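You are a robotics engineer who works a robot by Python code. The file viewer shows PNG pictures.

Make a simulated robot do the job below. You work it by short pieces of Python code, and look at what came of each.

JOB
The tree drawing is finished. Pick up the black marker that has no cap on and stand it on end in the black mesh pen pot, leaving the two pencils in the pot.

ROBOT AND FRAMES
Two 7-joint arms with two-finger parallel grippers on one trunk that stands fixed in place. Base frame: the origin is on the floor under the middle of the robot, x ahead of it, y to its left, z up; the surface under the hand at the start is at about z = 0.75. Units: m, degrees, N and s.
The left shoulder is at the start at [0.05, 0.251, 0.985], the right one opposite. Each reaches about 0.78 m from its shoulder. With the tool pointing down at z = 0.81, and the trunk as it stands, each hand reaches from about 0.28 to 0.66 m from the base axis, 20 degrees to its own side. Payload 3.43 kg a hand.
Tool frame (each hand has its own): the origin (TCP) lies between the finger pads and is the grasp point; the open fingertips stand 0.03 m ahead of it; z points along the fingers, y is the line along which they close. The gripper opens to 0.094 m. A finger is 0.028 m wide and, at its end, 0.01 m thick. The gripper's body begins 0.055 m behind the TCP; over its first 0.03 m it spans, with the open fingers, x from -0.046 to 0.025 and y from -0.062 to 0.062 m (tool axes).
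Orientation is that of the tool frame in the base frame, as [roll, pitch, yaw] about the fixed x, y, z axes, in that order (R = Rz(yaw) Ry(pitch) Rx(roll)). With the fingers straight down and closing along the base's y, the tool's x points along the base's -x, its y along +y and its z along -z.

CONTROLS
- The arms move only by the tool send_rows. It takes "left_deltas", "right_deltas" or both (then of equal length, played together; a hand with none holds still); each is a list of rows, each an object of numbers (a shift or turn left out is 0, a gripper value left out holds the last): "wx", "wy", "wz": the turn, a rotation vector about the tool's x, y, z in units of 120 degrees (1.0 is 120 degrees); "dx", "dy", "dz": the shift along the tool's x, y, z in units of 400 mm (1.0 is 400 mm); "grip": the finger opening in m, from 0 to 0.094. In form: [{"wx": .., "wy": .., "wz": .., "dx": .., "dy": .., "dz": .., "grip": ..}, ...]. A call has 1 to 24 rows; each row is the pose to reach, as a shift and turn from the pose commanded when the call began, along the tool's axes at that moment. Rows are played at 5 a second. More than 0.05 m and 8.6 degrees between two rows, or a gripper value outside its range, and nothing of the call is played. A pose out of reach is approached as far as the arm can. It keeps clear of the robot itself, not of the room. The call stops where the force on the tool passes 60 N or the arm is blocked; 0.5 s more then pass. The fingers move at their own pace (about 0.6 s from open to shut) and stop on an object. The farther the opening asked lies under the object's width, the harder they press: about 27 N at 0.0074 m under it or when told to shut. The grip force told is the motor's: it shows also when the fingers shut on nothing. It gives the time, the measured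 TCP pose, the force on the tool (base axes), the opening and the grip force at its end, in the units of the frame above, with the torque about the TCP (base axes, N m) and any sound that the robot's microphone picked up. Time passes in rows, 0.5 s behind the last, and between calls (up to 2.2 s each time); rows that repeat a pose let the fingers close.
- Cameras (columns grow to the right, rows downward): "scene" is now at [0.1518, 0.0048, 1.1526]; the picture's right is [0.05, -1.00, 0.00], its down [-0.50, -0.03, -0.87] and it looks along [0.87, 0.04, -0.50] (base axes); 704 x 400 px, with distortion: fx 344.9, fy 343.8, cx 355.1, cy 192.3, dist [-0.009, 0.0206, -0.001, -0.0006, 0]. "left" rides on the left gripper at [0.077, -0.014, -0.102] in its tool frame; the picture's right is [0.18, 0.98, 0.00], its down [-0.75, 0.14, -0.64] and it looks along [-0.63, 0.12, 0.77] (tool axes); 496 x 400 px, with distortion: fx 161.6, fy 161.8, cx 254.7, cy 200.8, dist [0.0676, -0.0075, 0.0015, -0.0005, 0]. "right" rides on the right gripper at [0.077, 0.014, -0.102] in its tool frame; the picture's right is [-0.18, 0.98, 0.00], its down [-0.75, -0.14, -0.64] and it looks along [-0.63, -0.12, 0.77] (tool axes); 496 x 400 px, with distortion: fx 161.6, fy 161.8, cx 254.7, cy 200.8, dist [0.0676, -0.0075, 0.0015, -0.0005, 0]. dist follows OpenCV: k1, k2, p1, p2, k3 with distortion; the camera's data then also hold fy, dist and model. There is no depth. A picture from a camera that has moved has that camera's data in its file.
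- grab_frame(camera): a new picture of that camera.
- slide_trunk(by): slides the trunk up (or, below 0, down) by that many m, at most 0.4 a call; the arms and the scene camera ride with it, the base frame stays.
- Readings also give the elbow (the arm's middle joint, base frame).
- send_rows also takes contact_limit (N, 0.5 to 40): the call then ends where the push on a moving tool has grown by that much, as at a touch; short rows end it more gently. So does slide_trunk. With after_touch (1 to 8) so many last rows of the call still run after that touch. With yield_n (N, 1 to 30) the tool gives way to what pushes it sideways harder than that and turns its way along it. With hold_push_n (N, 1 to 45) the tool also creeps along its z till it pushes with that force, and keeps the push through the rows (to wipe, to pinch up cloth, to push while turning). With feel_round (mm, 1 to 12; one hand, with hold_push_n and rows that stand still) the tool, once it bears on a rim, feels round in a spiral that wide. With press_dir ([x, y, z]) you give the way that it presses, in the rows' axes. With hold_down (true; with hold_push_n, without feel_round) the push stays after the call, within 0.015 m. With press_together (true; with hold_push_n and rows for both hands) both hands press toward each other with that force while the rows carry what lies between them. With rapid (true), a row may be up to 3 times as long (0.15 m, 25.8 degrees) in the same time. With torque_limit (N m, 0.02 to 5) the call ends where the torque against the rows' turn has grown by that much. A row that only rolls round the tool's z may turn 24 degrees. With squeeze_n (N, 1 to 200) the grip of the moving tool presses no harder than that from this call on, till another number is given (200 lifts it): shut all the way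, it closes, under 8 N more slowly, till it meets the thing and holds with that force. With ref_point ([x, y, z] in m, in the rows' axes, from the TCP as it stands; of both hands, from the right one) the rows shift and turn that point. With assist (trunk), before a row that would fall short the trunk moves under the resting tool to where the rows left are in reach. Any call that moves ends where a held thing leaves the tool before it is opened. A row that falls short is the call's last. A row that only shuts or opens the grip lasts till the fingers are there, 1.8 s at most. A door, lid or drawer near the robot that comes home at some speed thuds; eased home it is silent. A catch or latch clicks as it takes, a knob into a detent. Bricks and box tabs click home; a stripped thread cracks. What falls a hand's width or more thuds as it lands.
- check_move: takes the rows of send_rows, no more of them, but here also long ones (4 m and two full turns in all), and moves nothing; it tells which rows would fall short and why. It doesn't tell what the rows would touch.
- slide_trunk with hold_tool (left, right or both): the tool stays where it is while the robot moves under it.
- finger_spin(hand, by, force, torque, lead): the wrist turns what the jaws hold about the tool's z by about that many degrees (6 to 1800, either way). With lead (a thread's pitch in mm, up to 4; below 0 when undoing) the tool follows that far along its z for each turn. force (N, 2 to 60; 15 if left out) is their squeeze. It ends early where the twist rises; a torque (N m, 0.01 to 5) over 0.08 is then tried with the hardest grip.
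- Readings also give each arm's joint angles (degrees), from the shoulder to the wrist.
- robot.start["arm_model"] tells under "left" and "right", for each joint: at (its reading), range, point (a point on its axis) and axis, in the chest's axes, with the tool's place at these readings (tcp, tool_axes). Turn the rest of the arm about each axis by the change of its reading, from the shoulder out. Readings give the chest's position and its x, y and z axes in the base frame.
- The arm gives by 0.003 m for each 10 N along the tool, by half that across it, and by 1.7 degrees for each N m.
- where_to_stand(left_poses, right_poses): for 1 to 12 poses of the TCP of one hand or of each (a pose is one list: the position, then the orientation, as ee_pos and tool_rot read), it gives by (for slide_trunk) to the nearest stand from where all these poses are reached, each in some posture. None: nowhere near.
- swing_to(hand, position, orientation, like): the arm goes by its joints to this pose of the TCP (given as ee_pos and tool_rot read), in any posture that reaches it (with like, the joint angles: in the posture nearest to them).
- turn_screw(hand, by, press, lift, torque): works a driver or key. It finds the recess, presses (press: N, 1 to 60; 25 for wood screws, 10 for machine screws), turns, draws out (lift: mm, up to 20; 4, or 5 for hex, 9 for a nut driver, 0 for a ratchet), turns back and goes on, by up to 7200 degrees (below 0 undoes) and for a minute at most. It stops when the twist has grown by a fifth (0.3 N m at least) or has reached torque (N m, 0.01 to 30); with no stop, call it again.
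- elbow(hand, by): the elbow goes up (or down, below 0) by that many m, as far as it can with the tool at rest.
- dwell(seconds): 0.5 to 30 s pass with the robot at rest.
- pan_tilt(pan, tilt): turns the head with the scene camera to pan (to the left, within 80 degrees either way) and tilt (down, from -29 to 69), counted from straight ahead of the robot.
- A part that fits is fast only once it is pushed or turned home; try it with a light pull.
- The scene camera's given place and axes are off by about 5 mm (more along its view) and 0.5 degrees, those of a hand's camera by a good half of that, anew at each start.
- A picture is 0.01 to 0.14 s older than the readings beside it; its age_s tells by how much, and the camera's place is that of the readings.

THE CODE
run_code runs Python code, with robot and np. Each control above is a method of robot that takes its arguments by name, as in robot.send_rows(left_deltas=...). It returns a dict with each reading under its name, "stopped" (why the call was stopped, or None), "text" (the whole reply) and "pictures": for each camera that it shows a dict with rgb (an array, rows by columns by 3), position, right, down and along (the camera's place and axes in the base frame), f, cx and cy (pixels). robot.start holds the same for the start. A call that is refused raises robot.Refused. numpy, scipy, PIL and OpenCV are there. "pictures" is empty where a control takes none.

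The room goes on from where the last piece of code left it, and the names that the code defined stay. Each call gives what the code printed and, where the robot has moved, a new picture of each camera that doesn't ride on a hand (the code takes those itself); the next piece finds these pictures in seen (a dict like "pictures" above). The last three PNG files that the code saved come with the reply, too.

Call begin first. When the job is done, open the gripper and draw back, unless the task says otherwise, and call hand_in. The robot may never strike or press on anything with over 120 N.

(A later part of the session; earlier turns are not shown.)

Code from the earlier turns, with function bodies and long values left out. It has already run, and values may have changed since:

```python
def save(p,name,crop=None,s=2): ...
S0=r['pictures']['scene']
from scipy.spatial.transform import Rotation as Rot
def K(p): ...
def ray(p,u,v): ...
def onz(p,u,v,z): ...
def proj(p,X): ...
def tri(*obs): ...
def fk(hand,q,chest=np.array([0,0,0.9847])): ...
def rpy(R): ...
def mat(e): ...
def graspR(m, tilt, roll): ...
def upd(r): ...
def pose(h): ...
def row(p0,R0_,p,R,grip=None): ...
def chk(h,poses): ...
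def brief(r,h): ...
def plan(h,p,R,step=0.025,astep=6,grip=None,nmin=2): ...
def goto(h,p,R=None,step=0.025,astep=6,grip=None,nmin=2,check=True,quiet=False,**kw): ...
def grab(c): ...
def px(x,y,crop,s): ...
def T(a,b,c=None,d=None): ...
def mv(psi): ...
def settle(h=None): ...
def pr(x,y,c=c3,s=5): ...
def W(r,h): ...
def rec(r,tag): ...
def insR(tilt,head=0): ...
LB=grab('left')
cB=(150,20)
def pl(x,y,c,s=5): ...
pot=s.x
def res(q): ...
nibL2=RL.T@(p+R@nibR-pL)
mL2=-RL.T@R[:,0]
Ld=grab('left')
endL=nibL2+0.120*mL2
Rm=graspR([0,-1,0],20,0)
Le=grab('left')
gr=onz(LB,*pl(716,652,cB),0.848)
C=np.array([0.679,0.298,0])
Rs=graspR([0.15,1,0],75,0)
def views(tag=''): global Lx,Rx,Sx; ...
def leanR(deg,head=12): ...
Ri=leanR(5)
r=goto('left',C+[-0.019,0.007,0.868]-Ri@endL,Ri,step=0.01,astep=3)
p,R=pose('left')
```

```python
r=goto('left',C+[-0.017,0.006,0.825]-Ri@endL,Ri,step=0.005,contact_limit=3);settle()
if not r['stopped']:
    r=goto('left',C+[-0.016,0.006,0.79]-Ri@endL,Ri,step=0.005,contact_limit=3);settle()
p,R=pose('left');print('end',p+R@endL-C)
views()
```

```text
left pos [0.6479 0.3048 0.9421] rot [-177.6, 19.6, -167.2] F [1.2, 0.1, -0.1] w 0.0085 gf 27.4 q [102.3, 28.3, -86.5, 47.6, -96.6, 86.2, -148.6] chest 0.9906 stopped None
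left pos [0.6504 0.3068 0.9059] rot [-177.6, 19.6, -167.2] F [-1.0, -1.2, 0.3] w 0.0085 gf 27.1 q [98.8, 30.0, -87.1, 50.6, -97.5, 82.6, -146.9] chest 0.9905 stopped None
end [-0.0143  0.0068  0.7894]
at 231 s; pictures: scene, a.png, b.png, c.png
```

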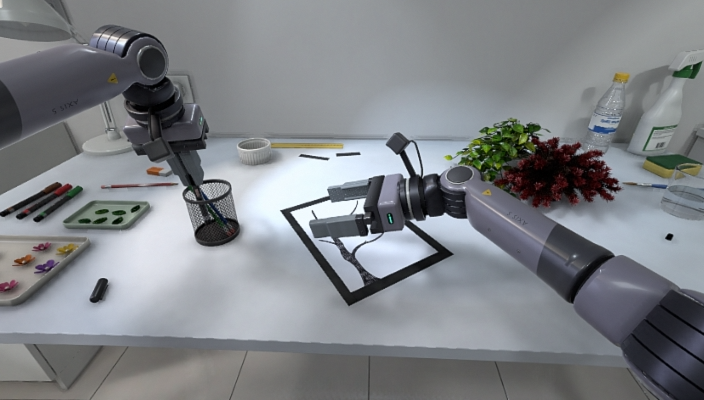

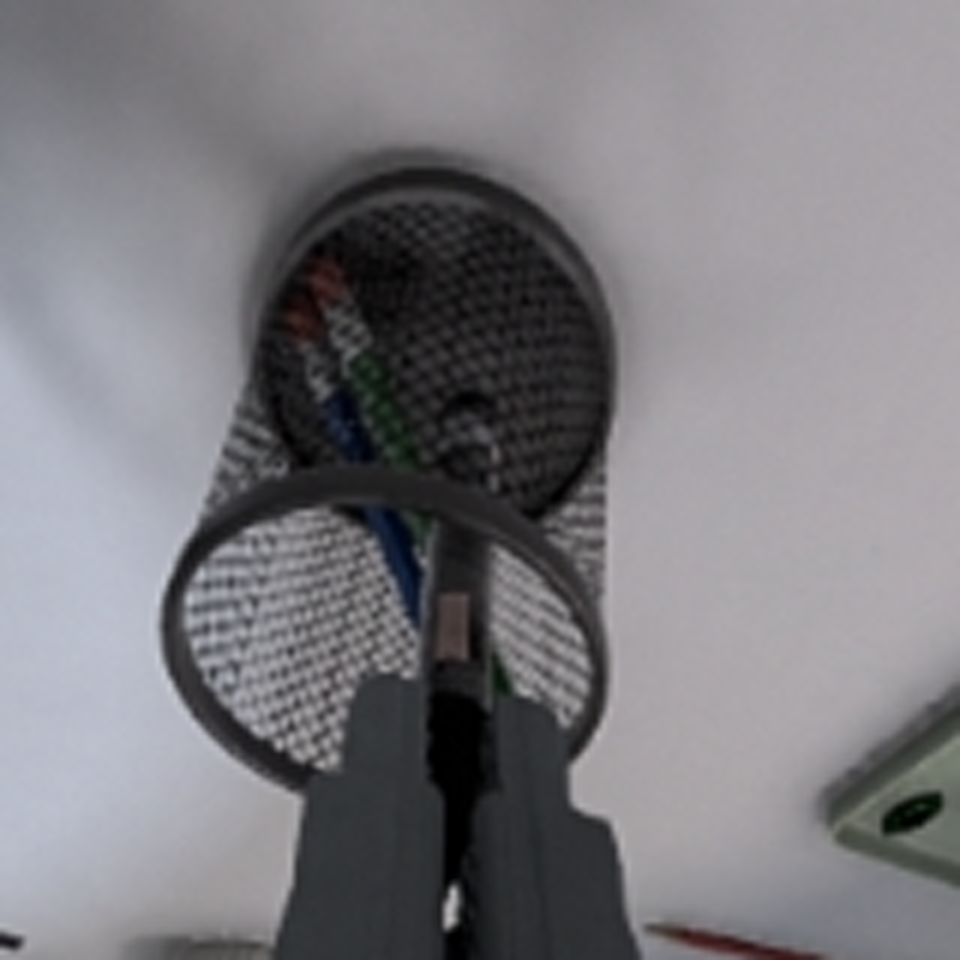

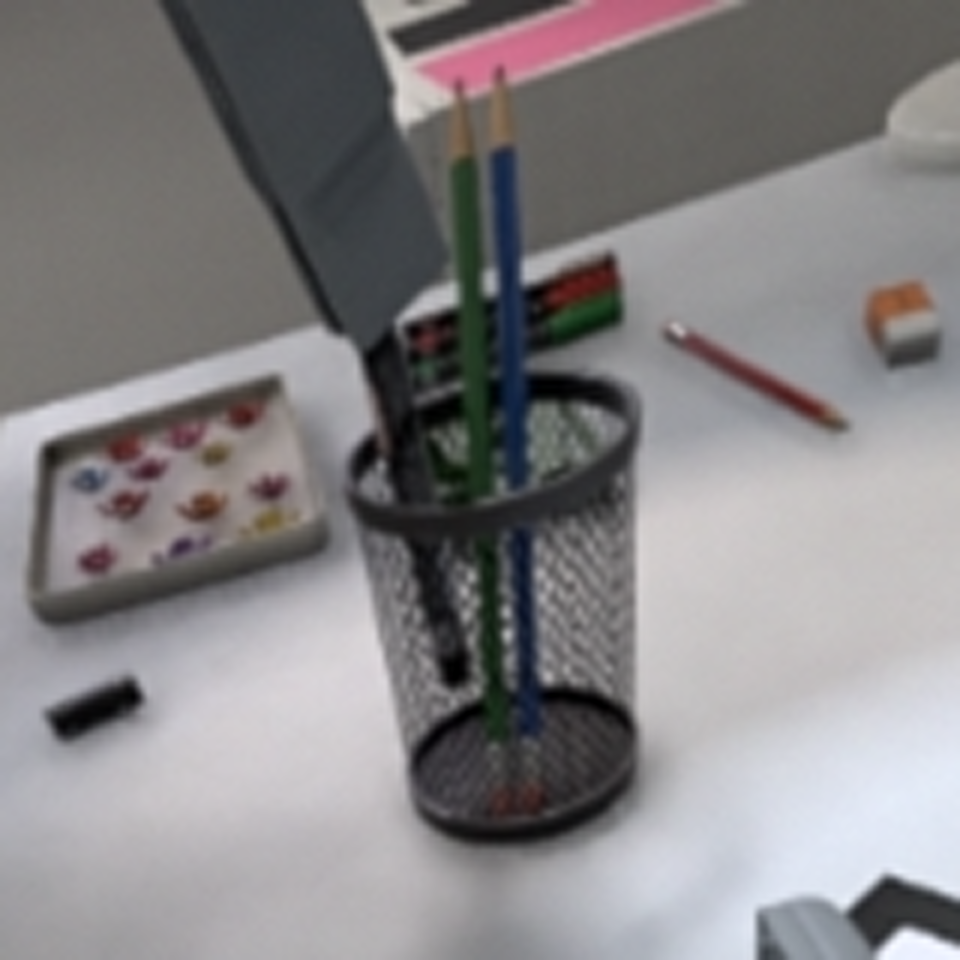

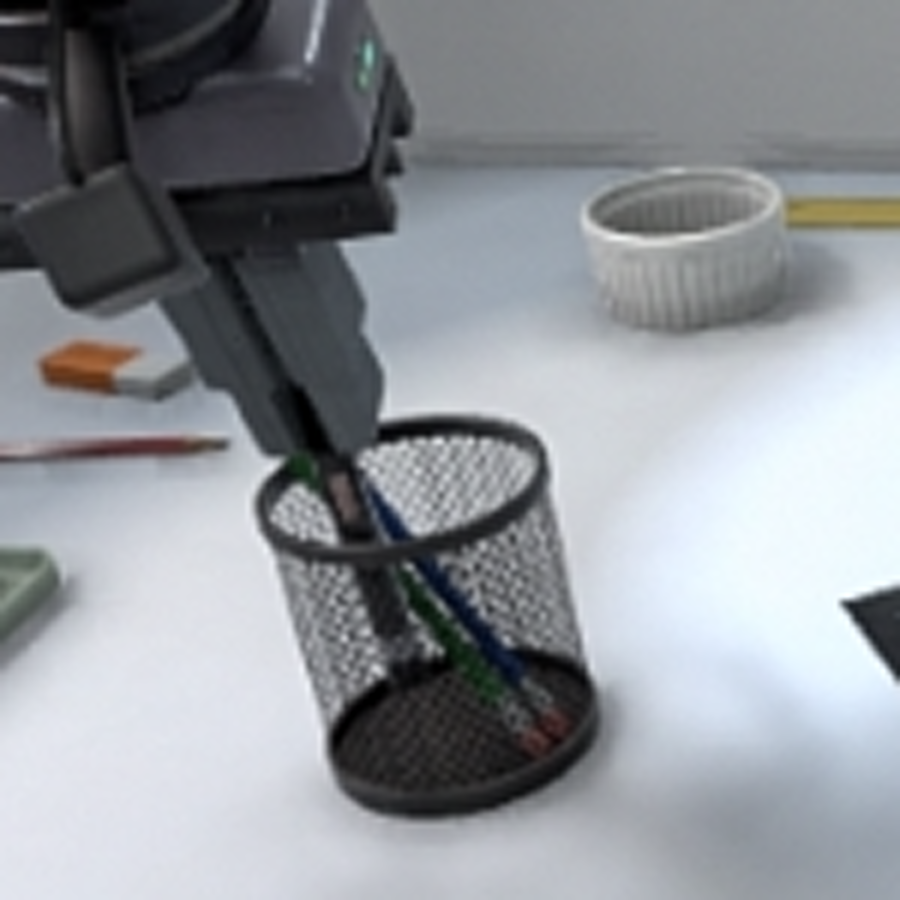

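```python
r=goto('left',C+[-0.015,0.003,0.765]-Ri@endL,Ri,step=0.003,contact_limit=2);settle()
p,R=pose('left');print('end',p+R@endL-C)
for x in(-.014,.014):
    for y in(-.0145,.0145):print(p+R@np.array([x,y,.03])-C)
views()
```

```text
left pos [0.6504 0.304  0.8818] rot [-177.8, 19.5, -167.5] F [-0.5, -0.2, -0.2] w 0.0085 gf 27.5 q [96.5, 30.6, -87.6, 52.5, -98.0, 80.5, -145.8] chest 0.9906 stopped None
end [-0.0147  0.0041  0.7653]
[-0.0028 -0.0044  0.8591]
[-0.0086  0.0239  0.8579]
[-0.0286 -0.0101  0.8498]
[-0.0344  0.0183  0.8486]
at 234 s; pictures: scene, a.png, b.png, c.png
```

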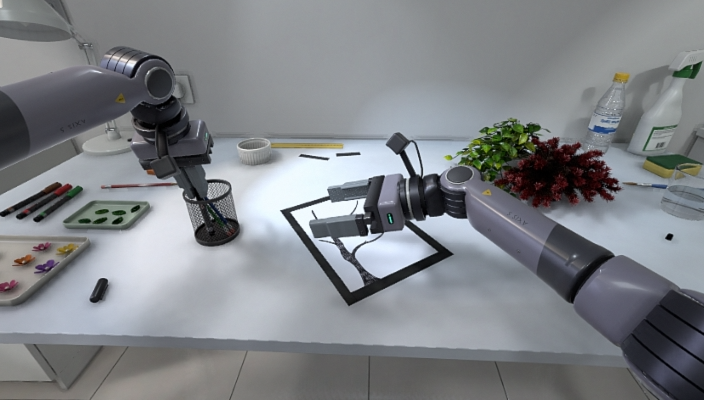

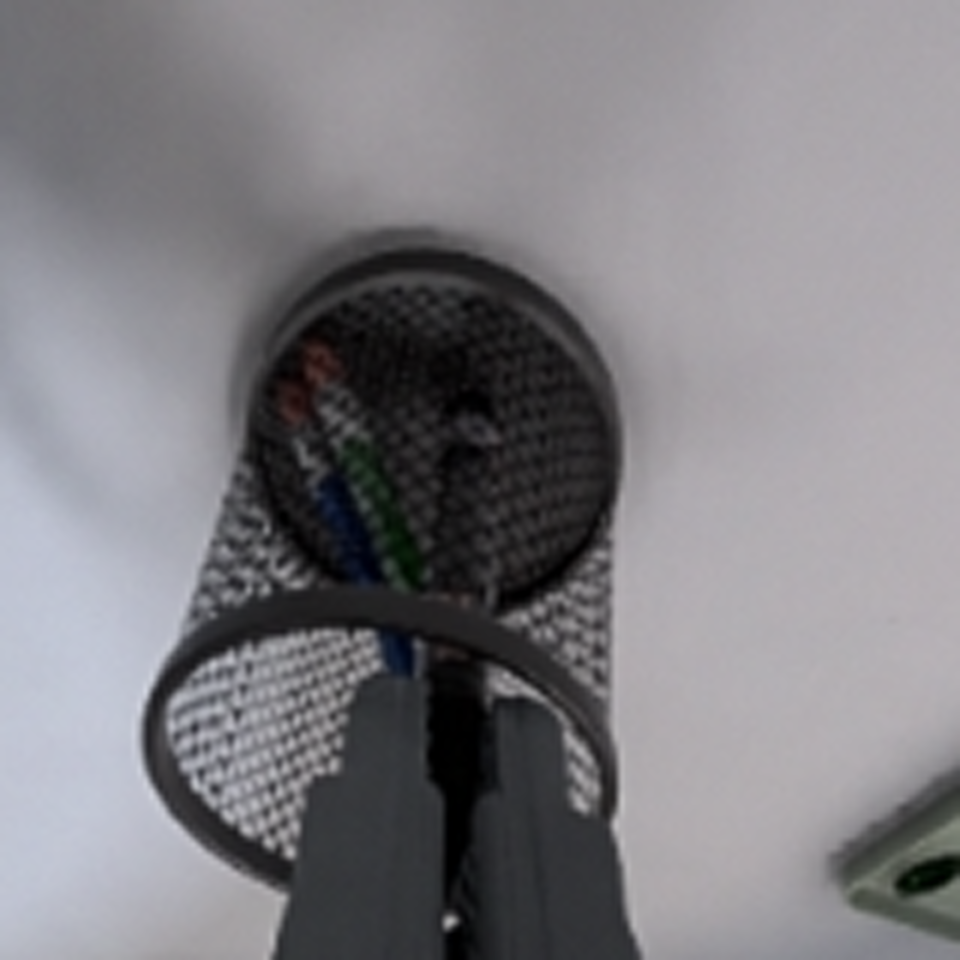

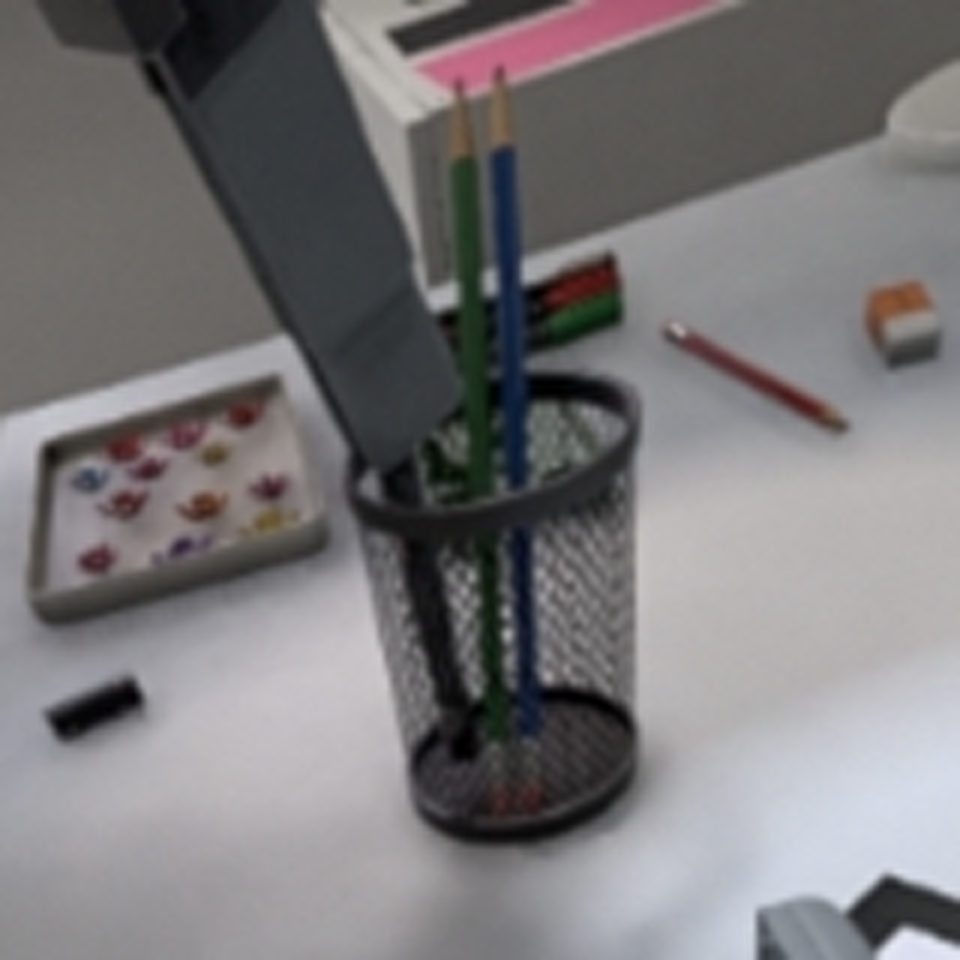

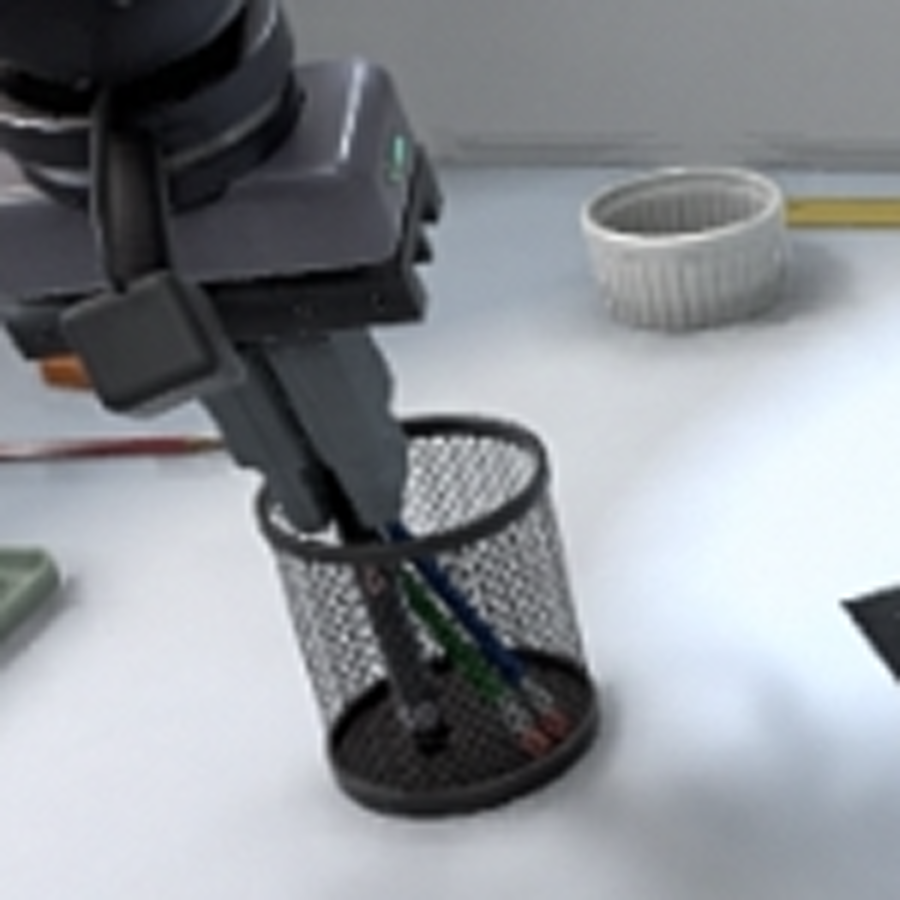

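```python
Ri=leanR(5.5,4)
r=goto('left',C+[-0.0135,0.002,0.7615]-Ri@endL,Ri,step=0.001,astep=1.5,contact_limit=1.8);settle('left')
p,R=pose('left');print('end',p+R@endL-C)
if r['stopped']:
    r=goto('left',p+[0,0,0.002],R);settle()
r=upd(robot.send_rows(left_deltas=[dict(grip=0.0145)]*5));brief(r,'left');print([l for l in r['text'].split('\n') if 'heard' in l])
upd(robot.dwell(seconds=1.0))
views()
```

```text
left pos [0.6485 0.3023 0.881 ] rot [-177.8, 19.8, -170.8] F [-0.4, 0.2, -0.3] w 0.0085 gf 27.3 q [96.2, 31.3, -87.2, 53.3, -97.6, 79.9, -148.7] chest 0.9905 stopped stopped in row 4 (left hand): the force on the tool changed by as much as was asked; the commanded pose now lies on the row's line, as far along as the tool got
left pos [0.6485 0.3022 0.8811] rot [-177.7, 19.7, -171.3] F [0.0, -0.6, -0.7] w 0.0083 gf 27.0 q [96.2, 31.3, -87.2, 53.3, -97.5, 79.9, -149.3] chest 0.9905 stopped None
end [-0.0161  0.0017  0.7644]
left pos [0.6495 0.3015 0.8837] rot [-177.7, 19.7, -171.1] F [-0.3, -0.2, 0.2] w 0.0085 gf 27.0 q [96.4, 31.0, -87.1, 52.6, -97.4, 80.1, -149.6] chest 0.9906 stopped None
left pos [0.6495 0.3011 0.8837] rot [-177.7, 19.8, -171.2] F [-0.8, -0.3, -0.1] w 0.0145 gf 0.0 q [96.4, 31.0, -87.1, 52.7, -97.4, 80.1, -149.6] chest 0.9906 stopped None
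[]
at 240 s; pictures: scene, a.png, b.png, c.png
```

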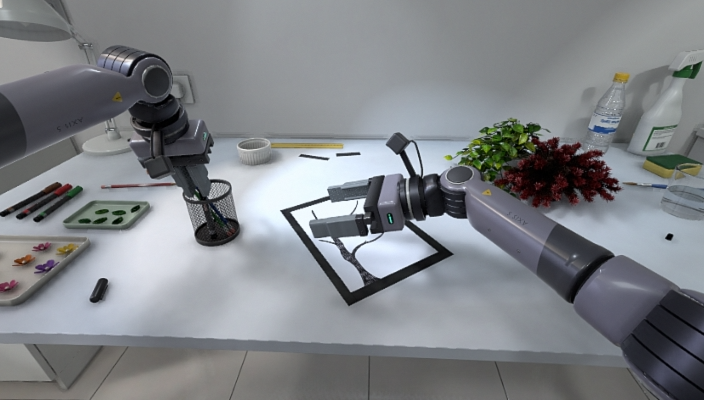

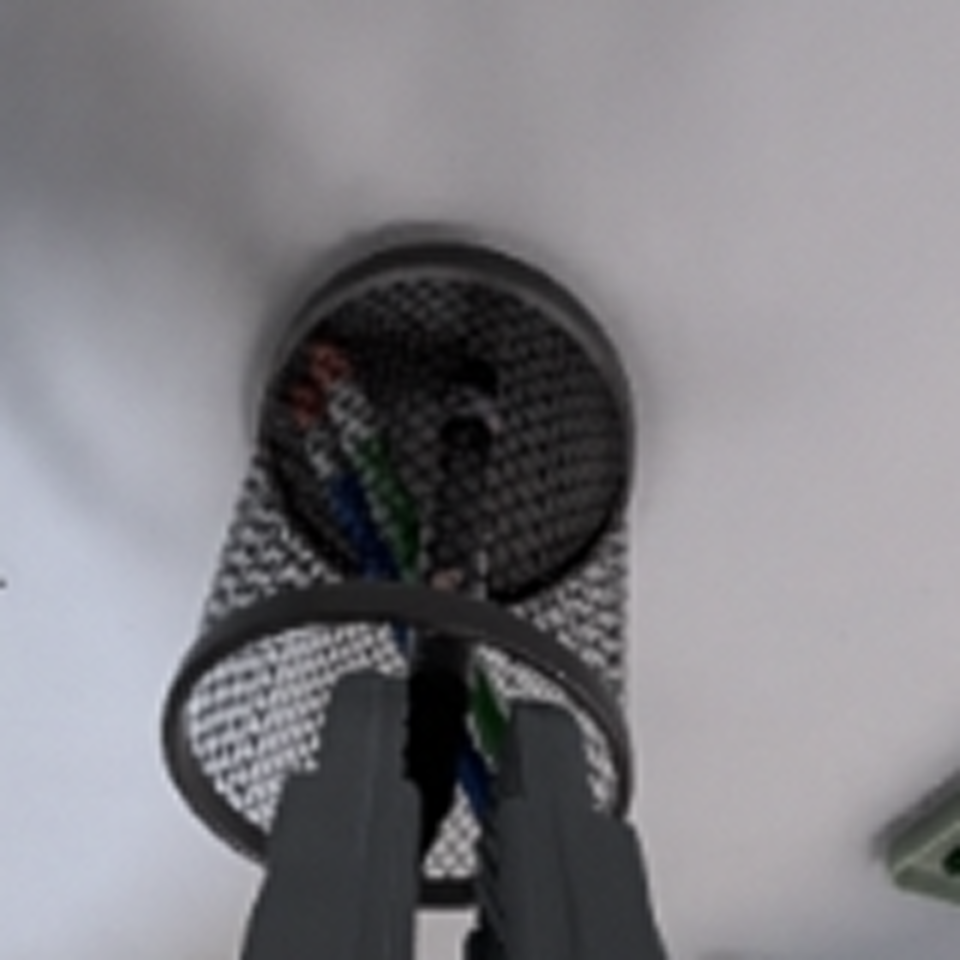

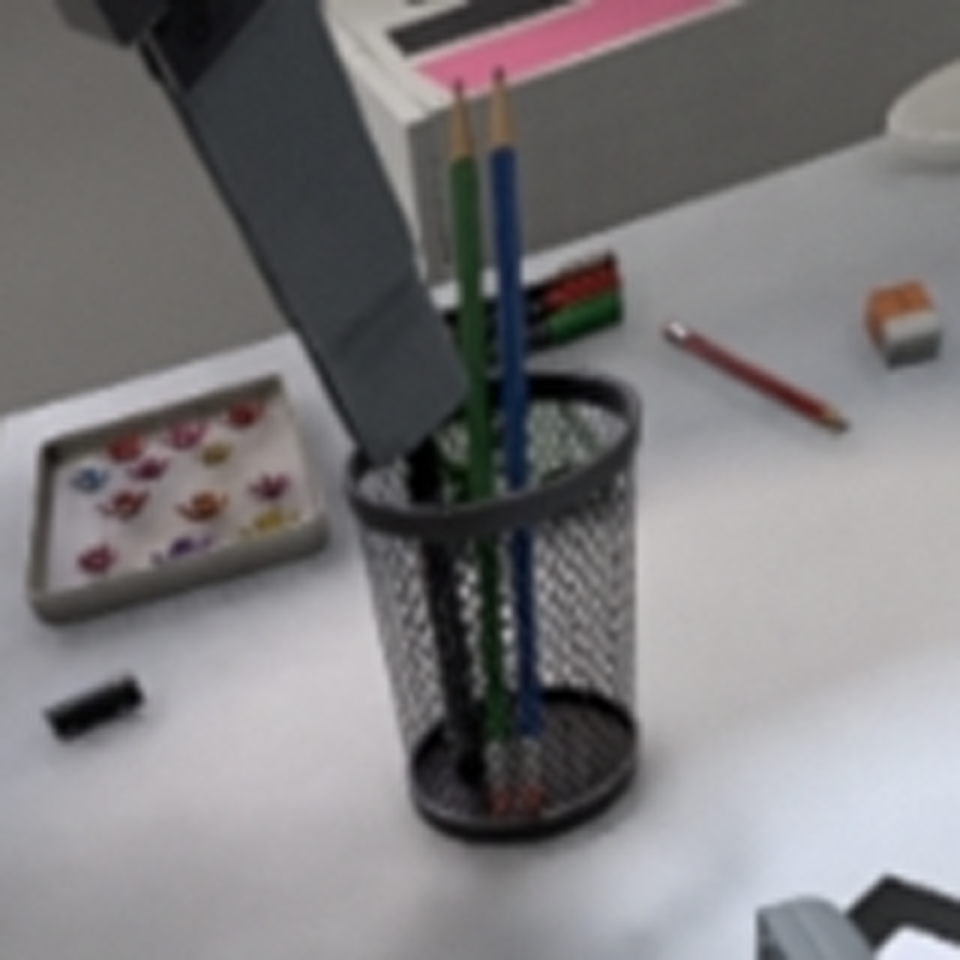

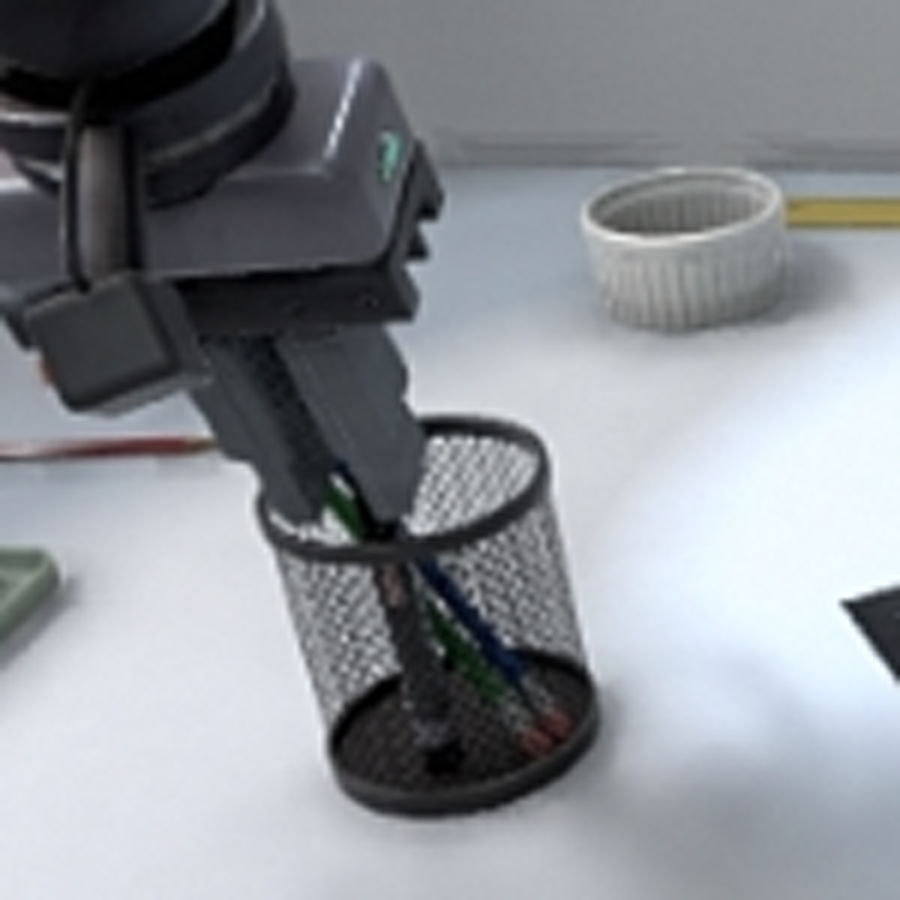

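```python
p,R=pose('left')
r=upd(robot.send_rows(left_deltas=[dict(grip=0.019)]*4))
r=goto('left',p+[-0.003,0,0.03],R,step=0.003,contact_limit=4);settle()
r=goto('left',p+[-0.02,0,0.085],R,step=0.008);r=upd(robot.dwell(seconds=2));brief(r,'left')
views()
```

```text
left pos [0.6469 0.3005 0.9136] rot [-177.7, 19.8, -171.2] F [1.1, -0.4, 0.1] w 0.0196 gf 0.1 q [99.3, 30.2, -86.4, 51.5, -96.7, 83.2, -150.2] chest 0.9906 stopped None
left pos [0.6275 0.3037 0.9685] rot [-177.7, 19.8, -171.1] F [-0.8, -0.2, -0.7] w 0.0196 gf 0.0 q [104.9, 32.0, -85.1, 54.4, -95.4, 89.6, -149.4] chest 0.9905 stopped None
left pos [0.6277 0.3035 0.9685] rot [-177.7, 19.8, -171.2] F [-0.3, -0.1, 0.4] w 0.0196 gf 0.1 q [104.9, 31.9, -85.1, 54.3, -95.4, 89.6, -149.5] chest 0.9906 stopped None
at 248 s; pictures: scene, a.png, b.png, c.png
```

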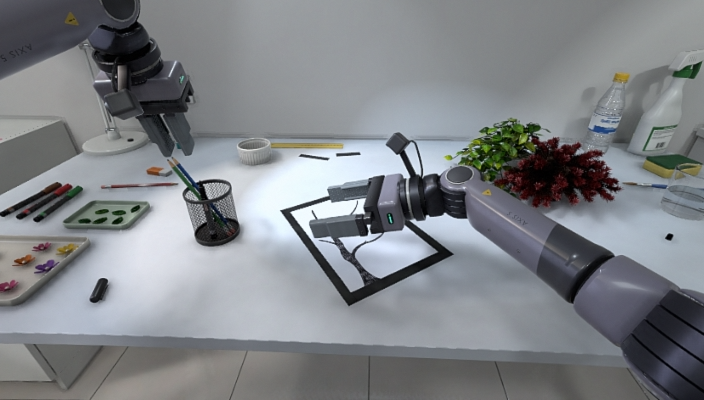

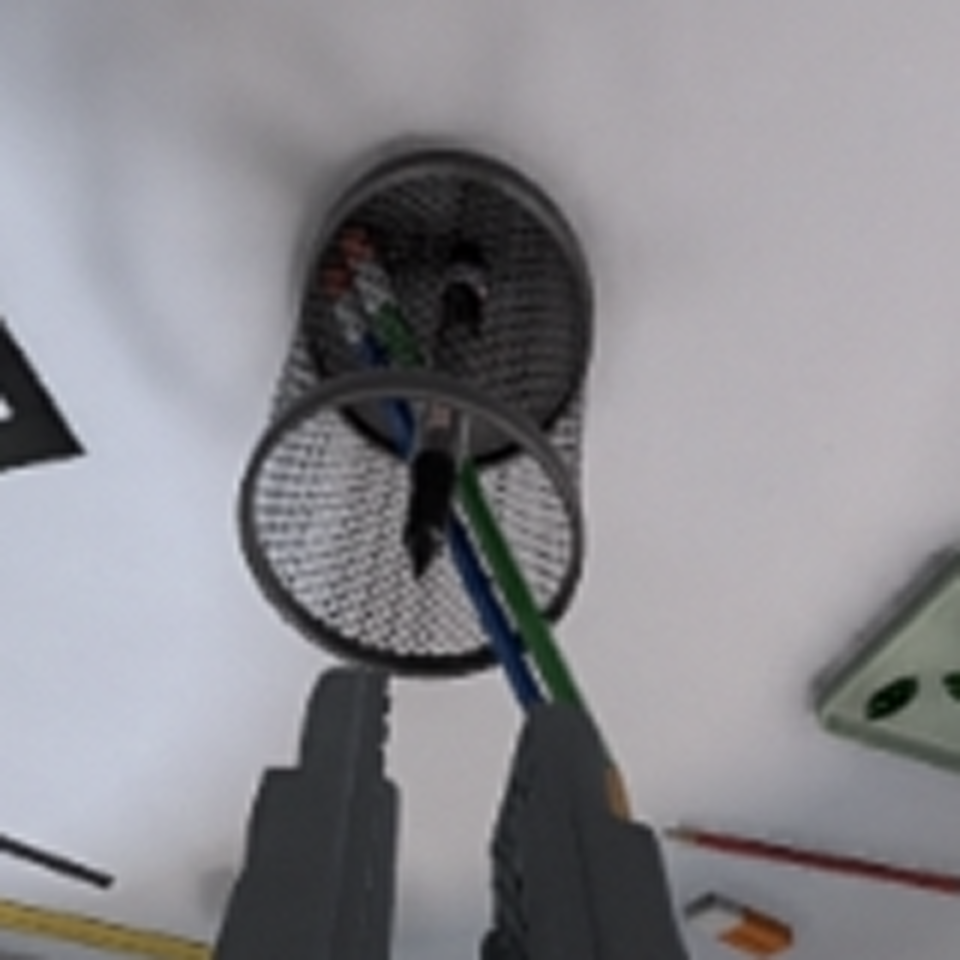

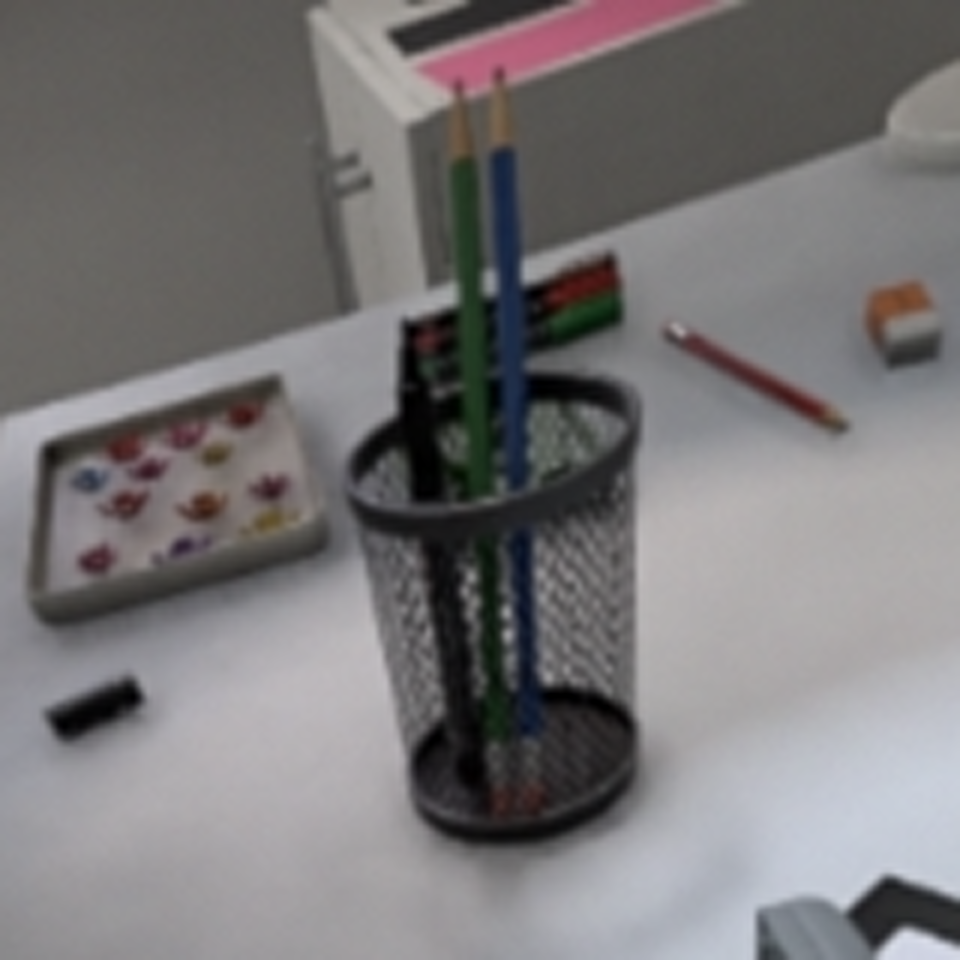

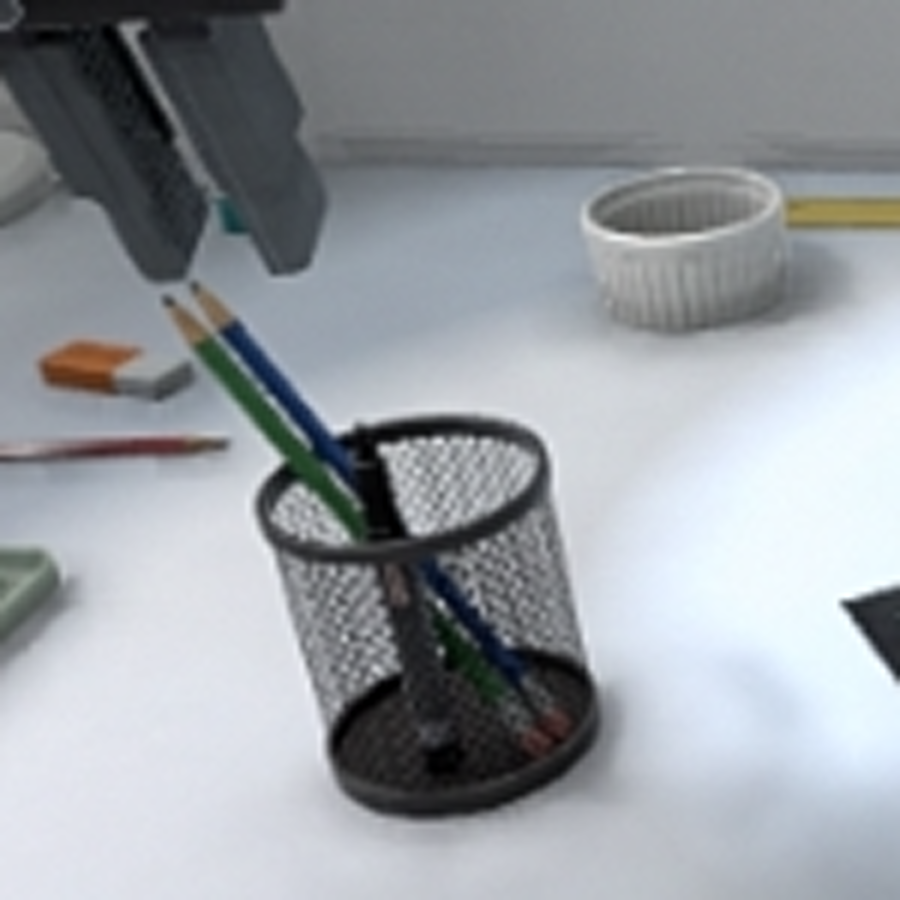

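```python
r=goto('left',[0.56,0.30,0.98],insR(15,5),step=0.015,quiet=True);settle()
r=goto('left',[0.46,0.33,1.0],insR(10,0),step=0.02,grip=0.094);settle()
p,R=pose('right')
r=goto('right',[0.56,-0.03,0.93],graspR([0.15,1,0],50,0),step=0.02,quiet=True);settle()
r=goto('right',[0.47,-0.14,1.03],graspR([0.0,1,0],15,0),step=0.02,grip=0.094)
r=upd(robot.dwell(seconds=8));print([l for l in r['text'].split('\n') if 'heard' in l])
Sx=grab('scene');save(np.vstack([S0['rgb'],Sx['rgb']]),'a.png',s=1.6)
save(Sx,'c.png',crop=(140,110,290,260),s=6)
```

```text
left pos [0.46   0.3288 1.0019] rot [180.0, 10.2, 179.6] F [0.0, -0.7, -0.6] w 0.0938 gf 0.1 q [110.4, 55.6, -79.7, 92.9, -82.9, 108.3, -141.5] chest 0.9905 stopped None
right pos [ 0.4707 -0.1387  1.0299] rot [179.8, -14.5, 90.4] F [-0.1, 0.4, 0.5] w 0.0939 gf 0.1 q [112.2, 30.1, -80.6, 77.8, -65.3, 101.5, -35.1] chest 0.9905 stopped None
[]
at 264 s; pictures: scene, a.png, c.png
```

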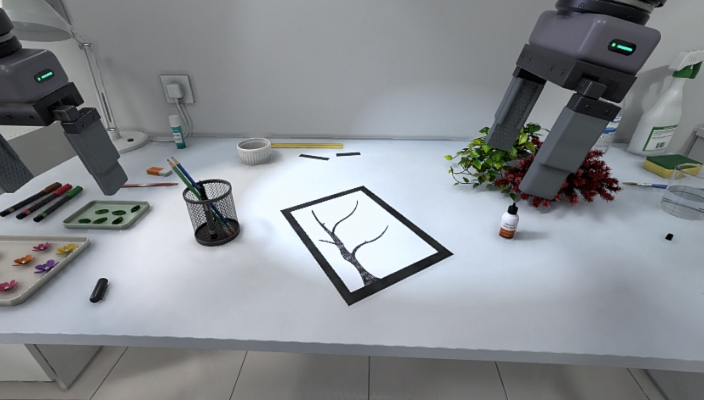

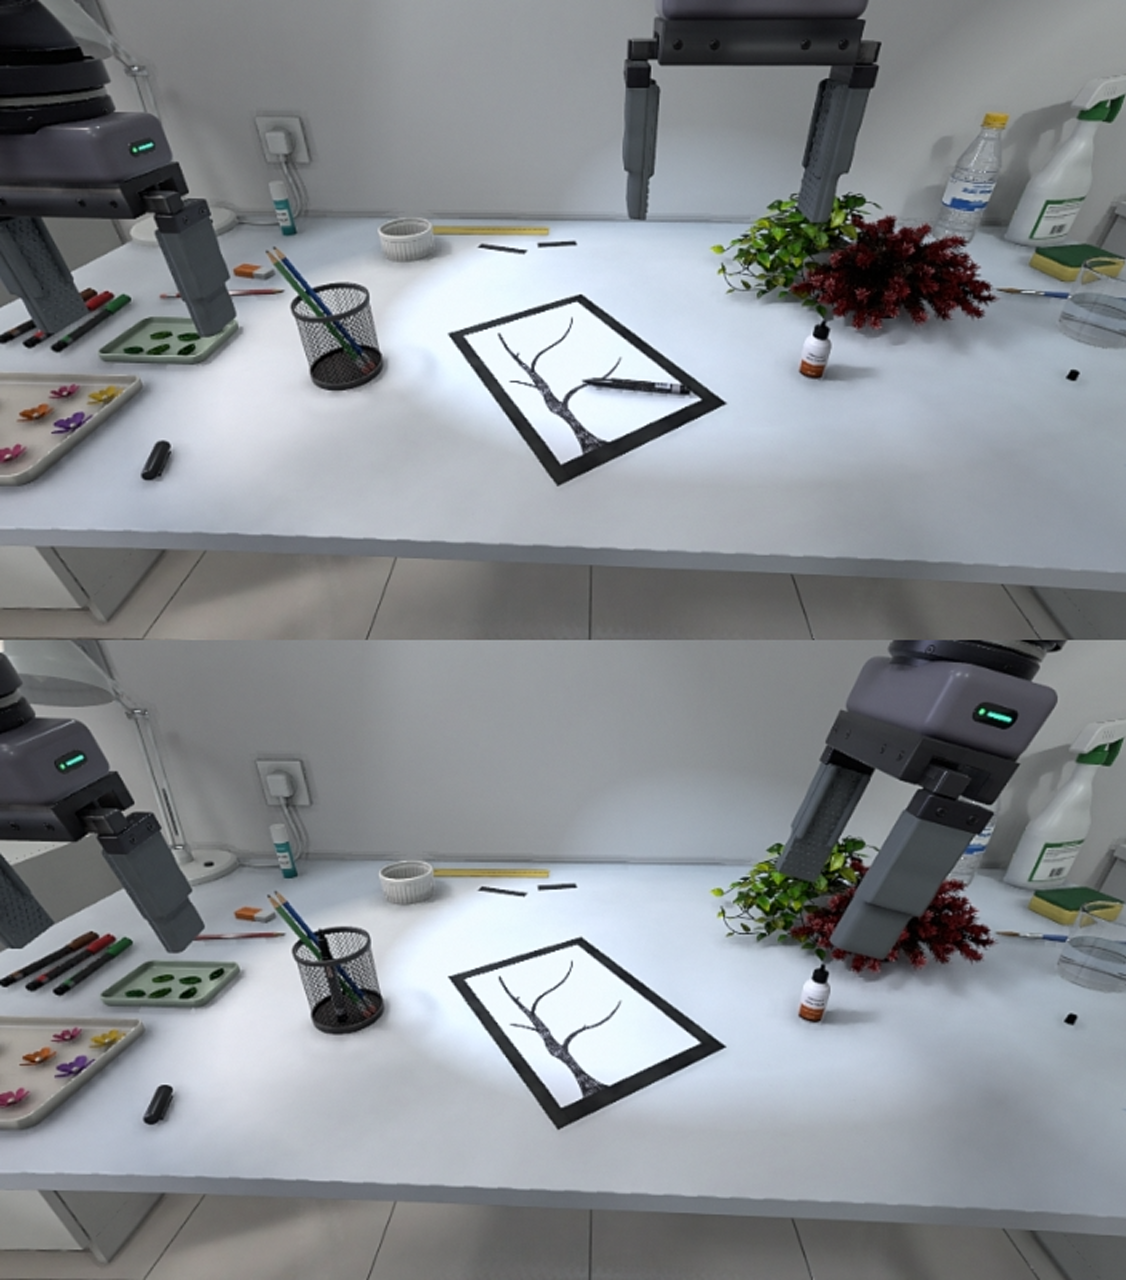

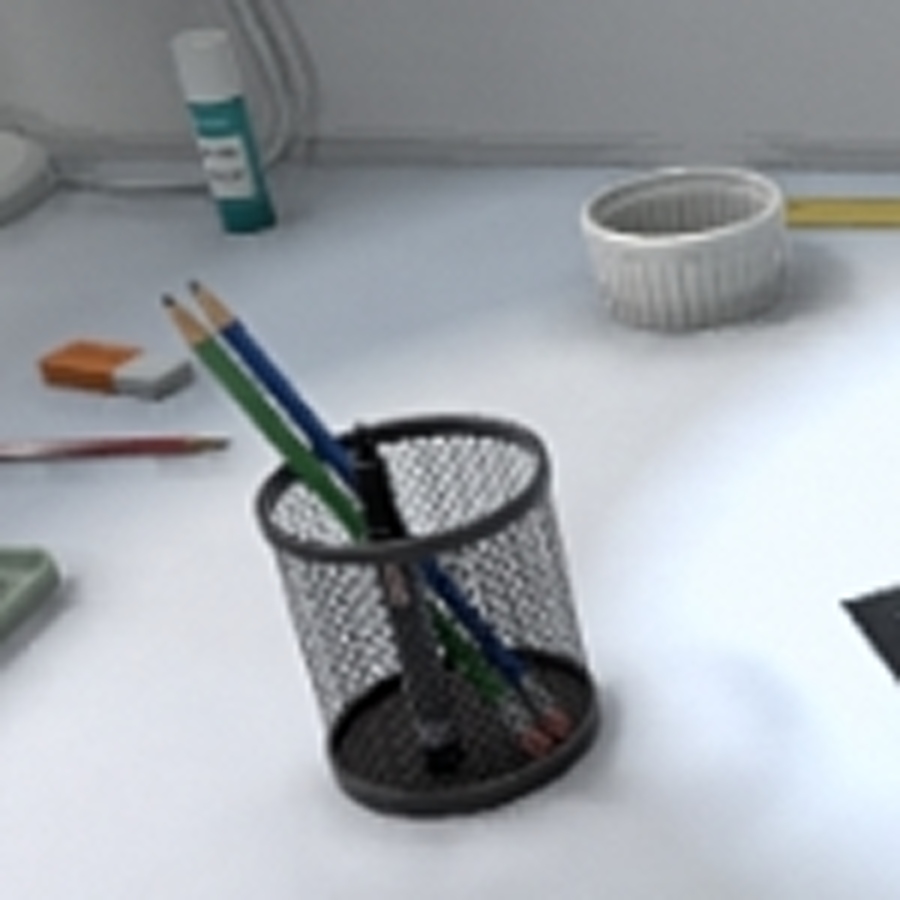

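Request:
hand_in()

```text
Handed in.
```

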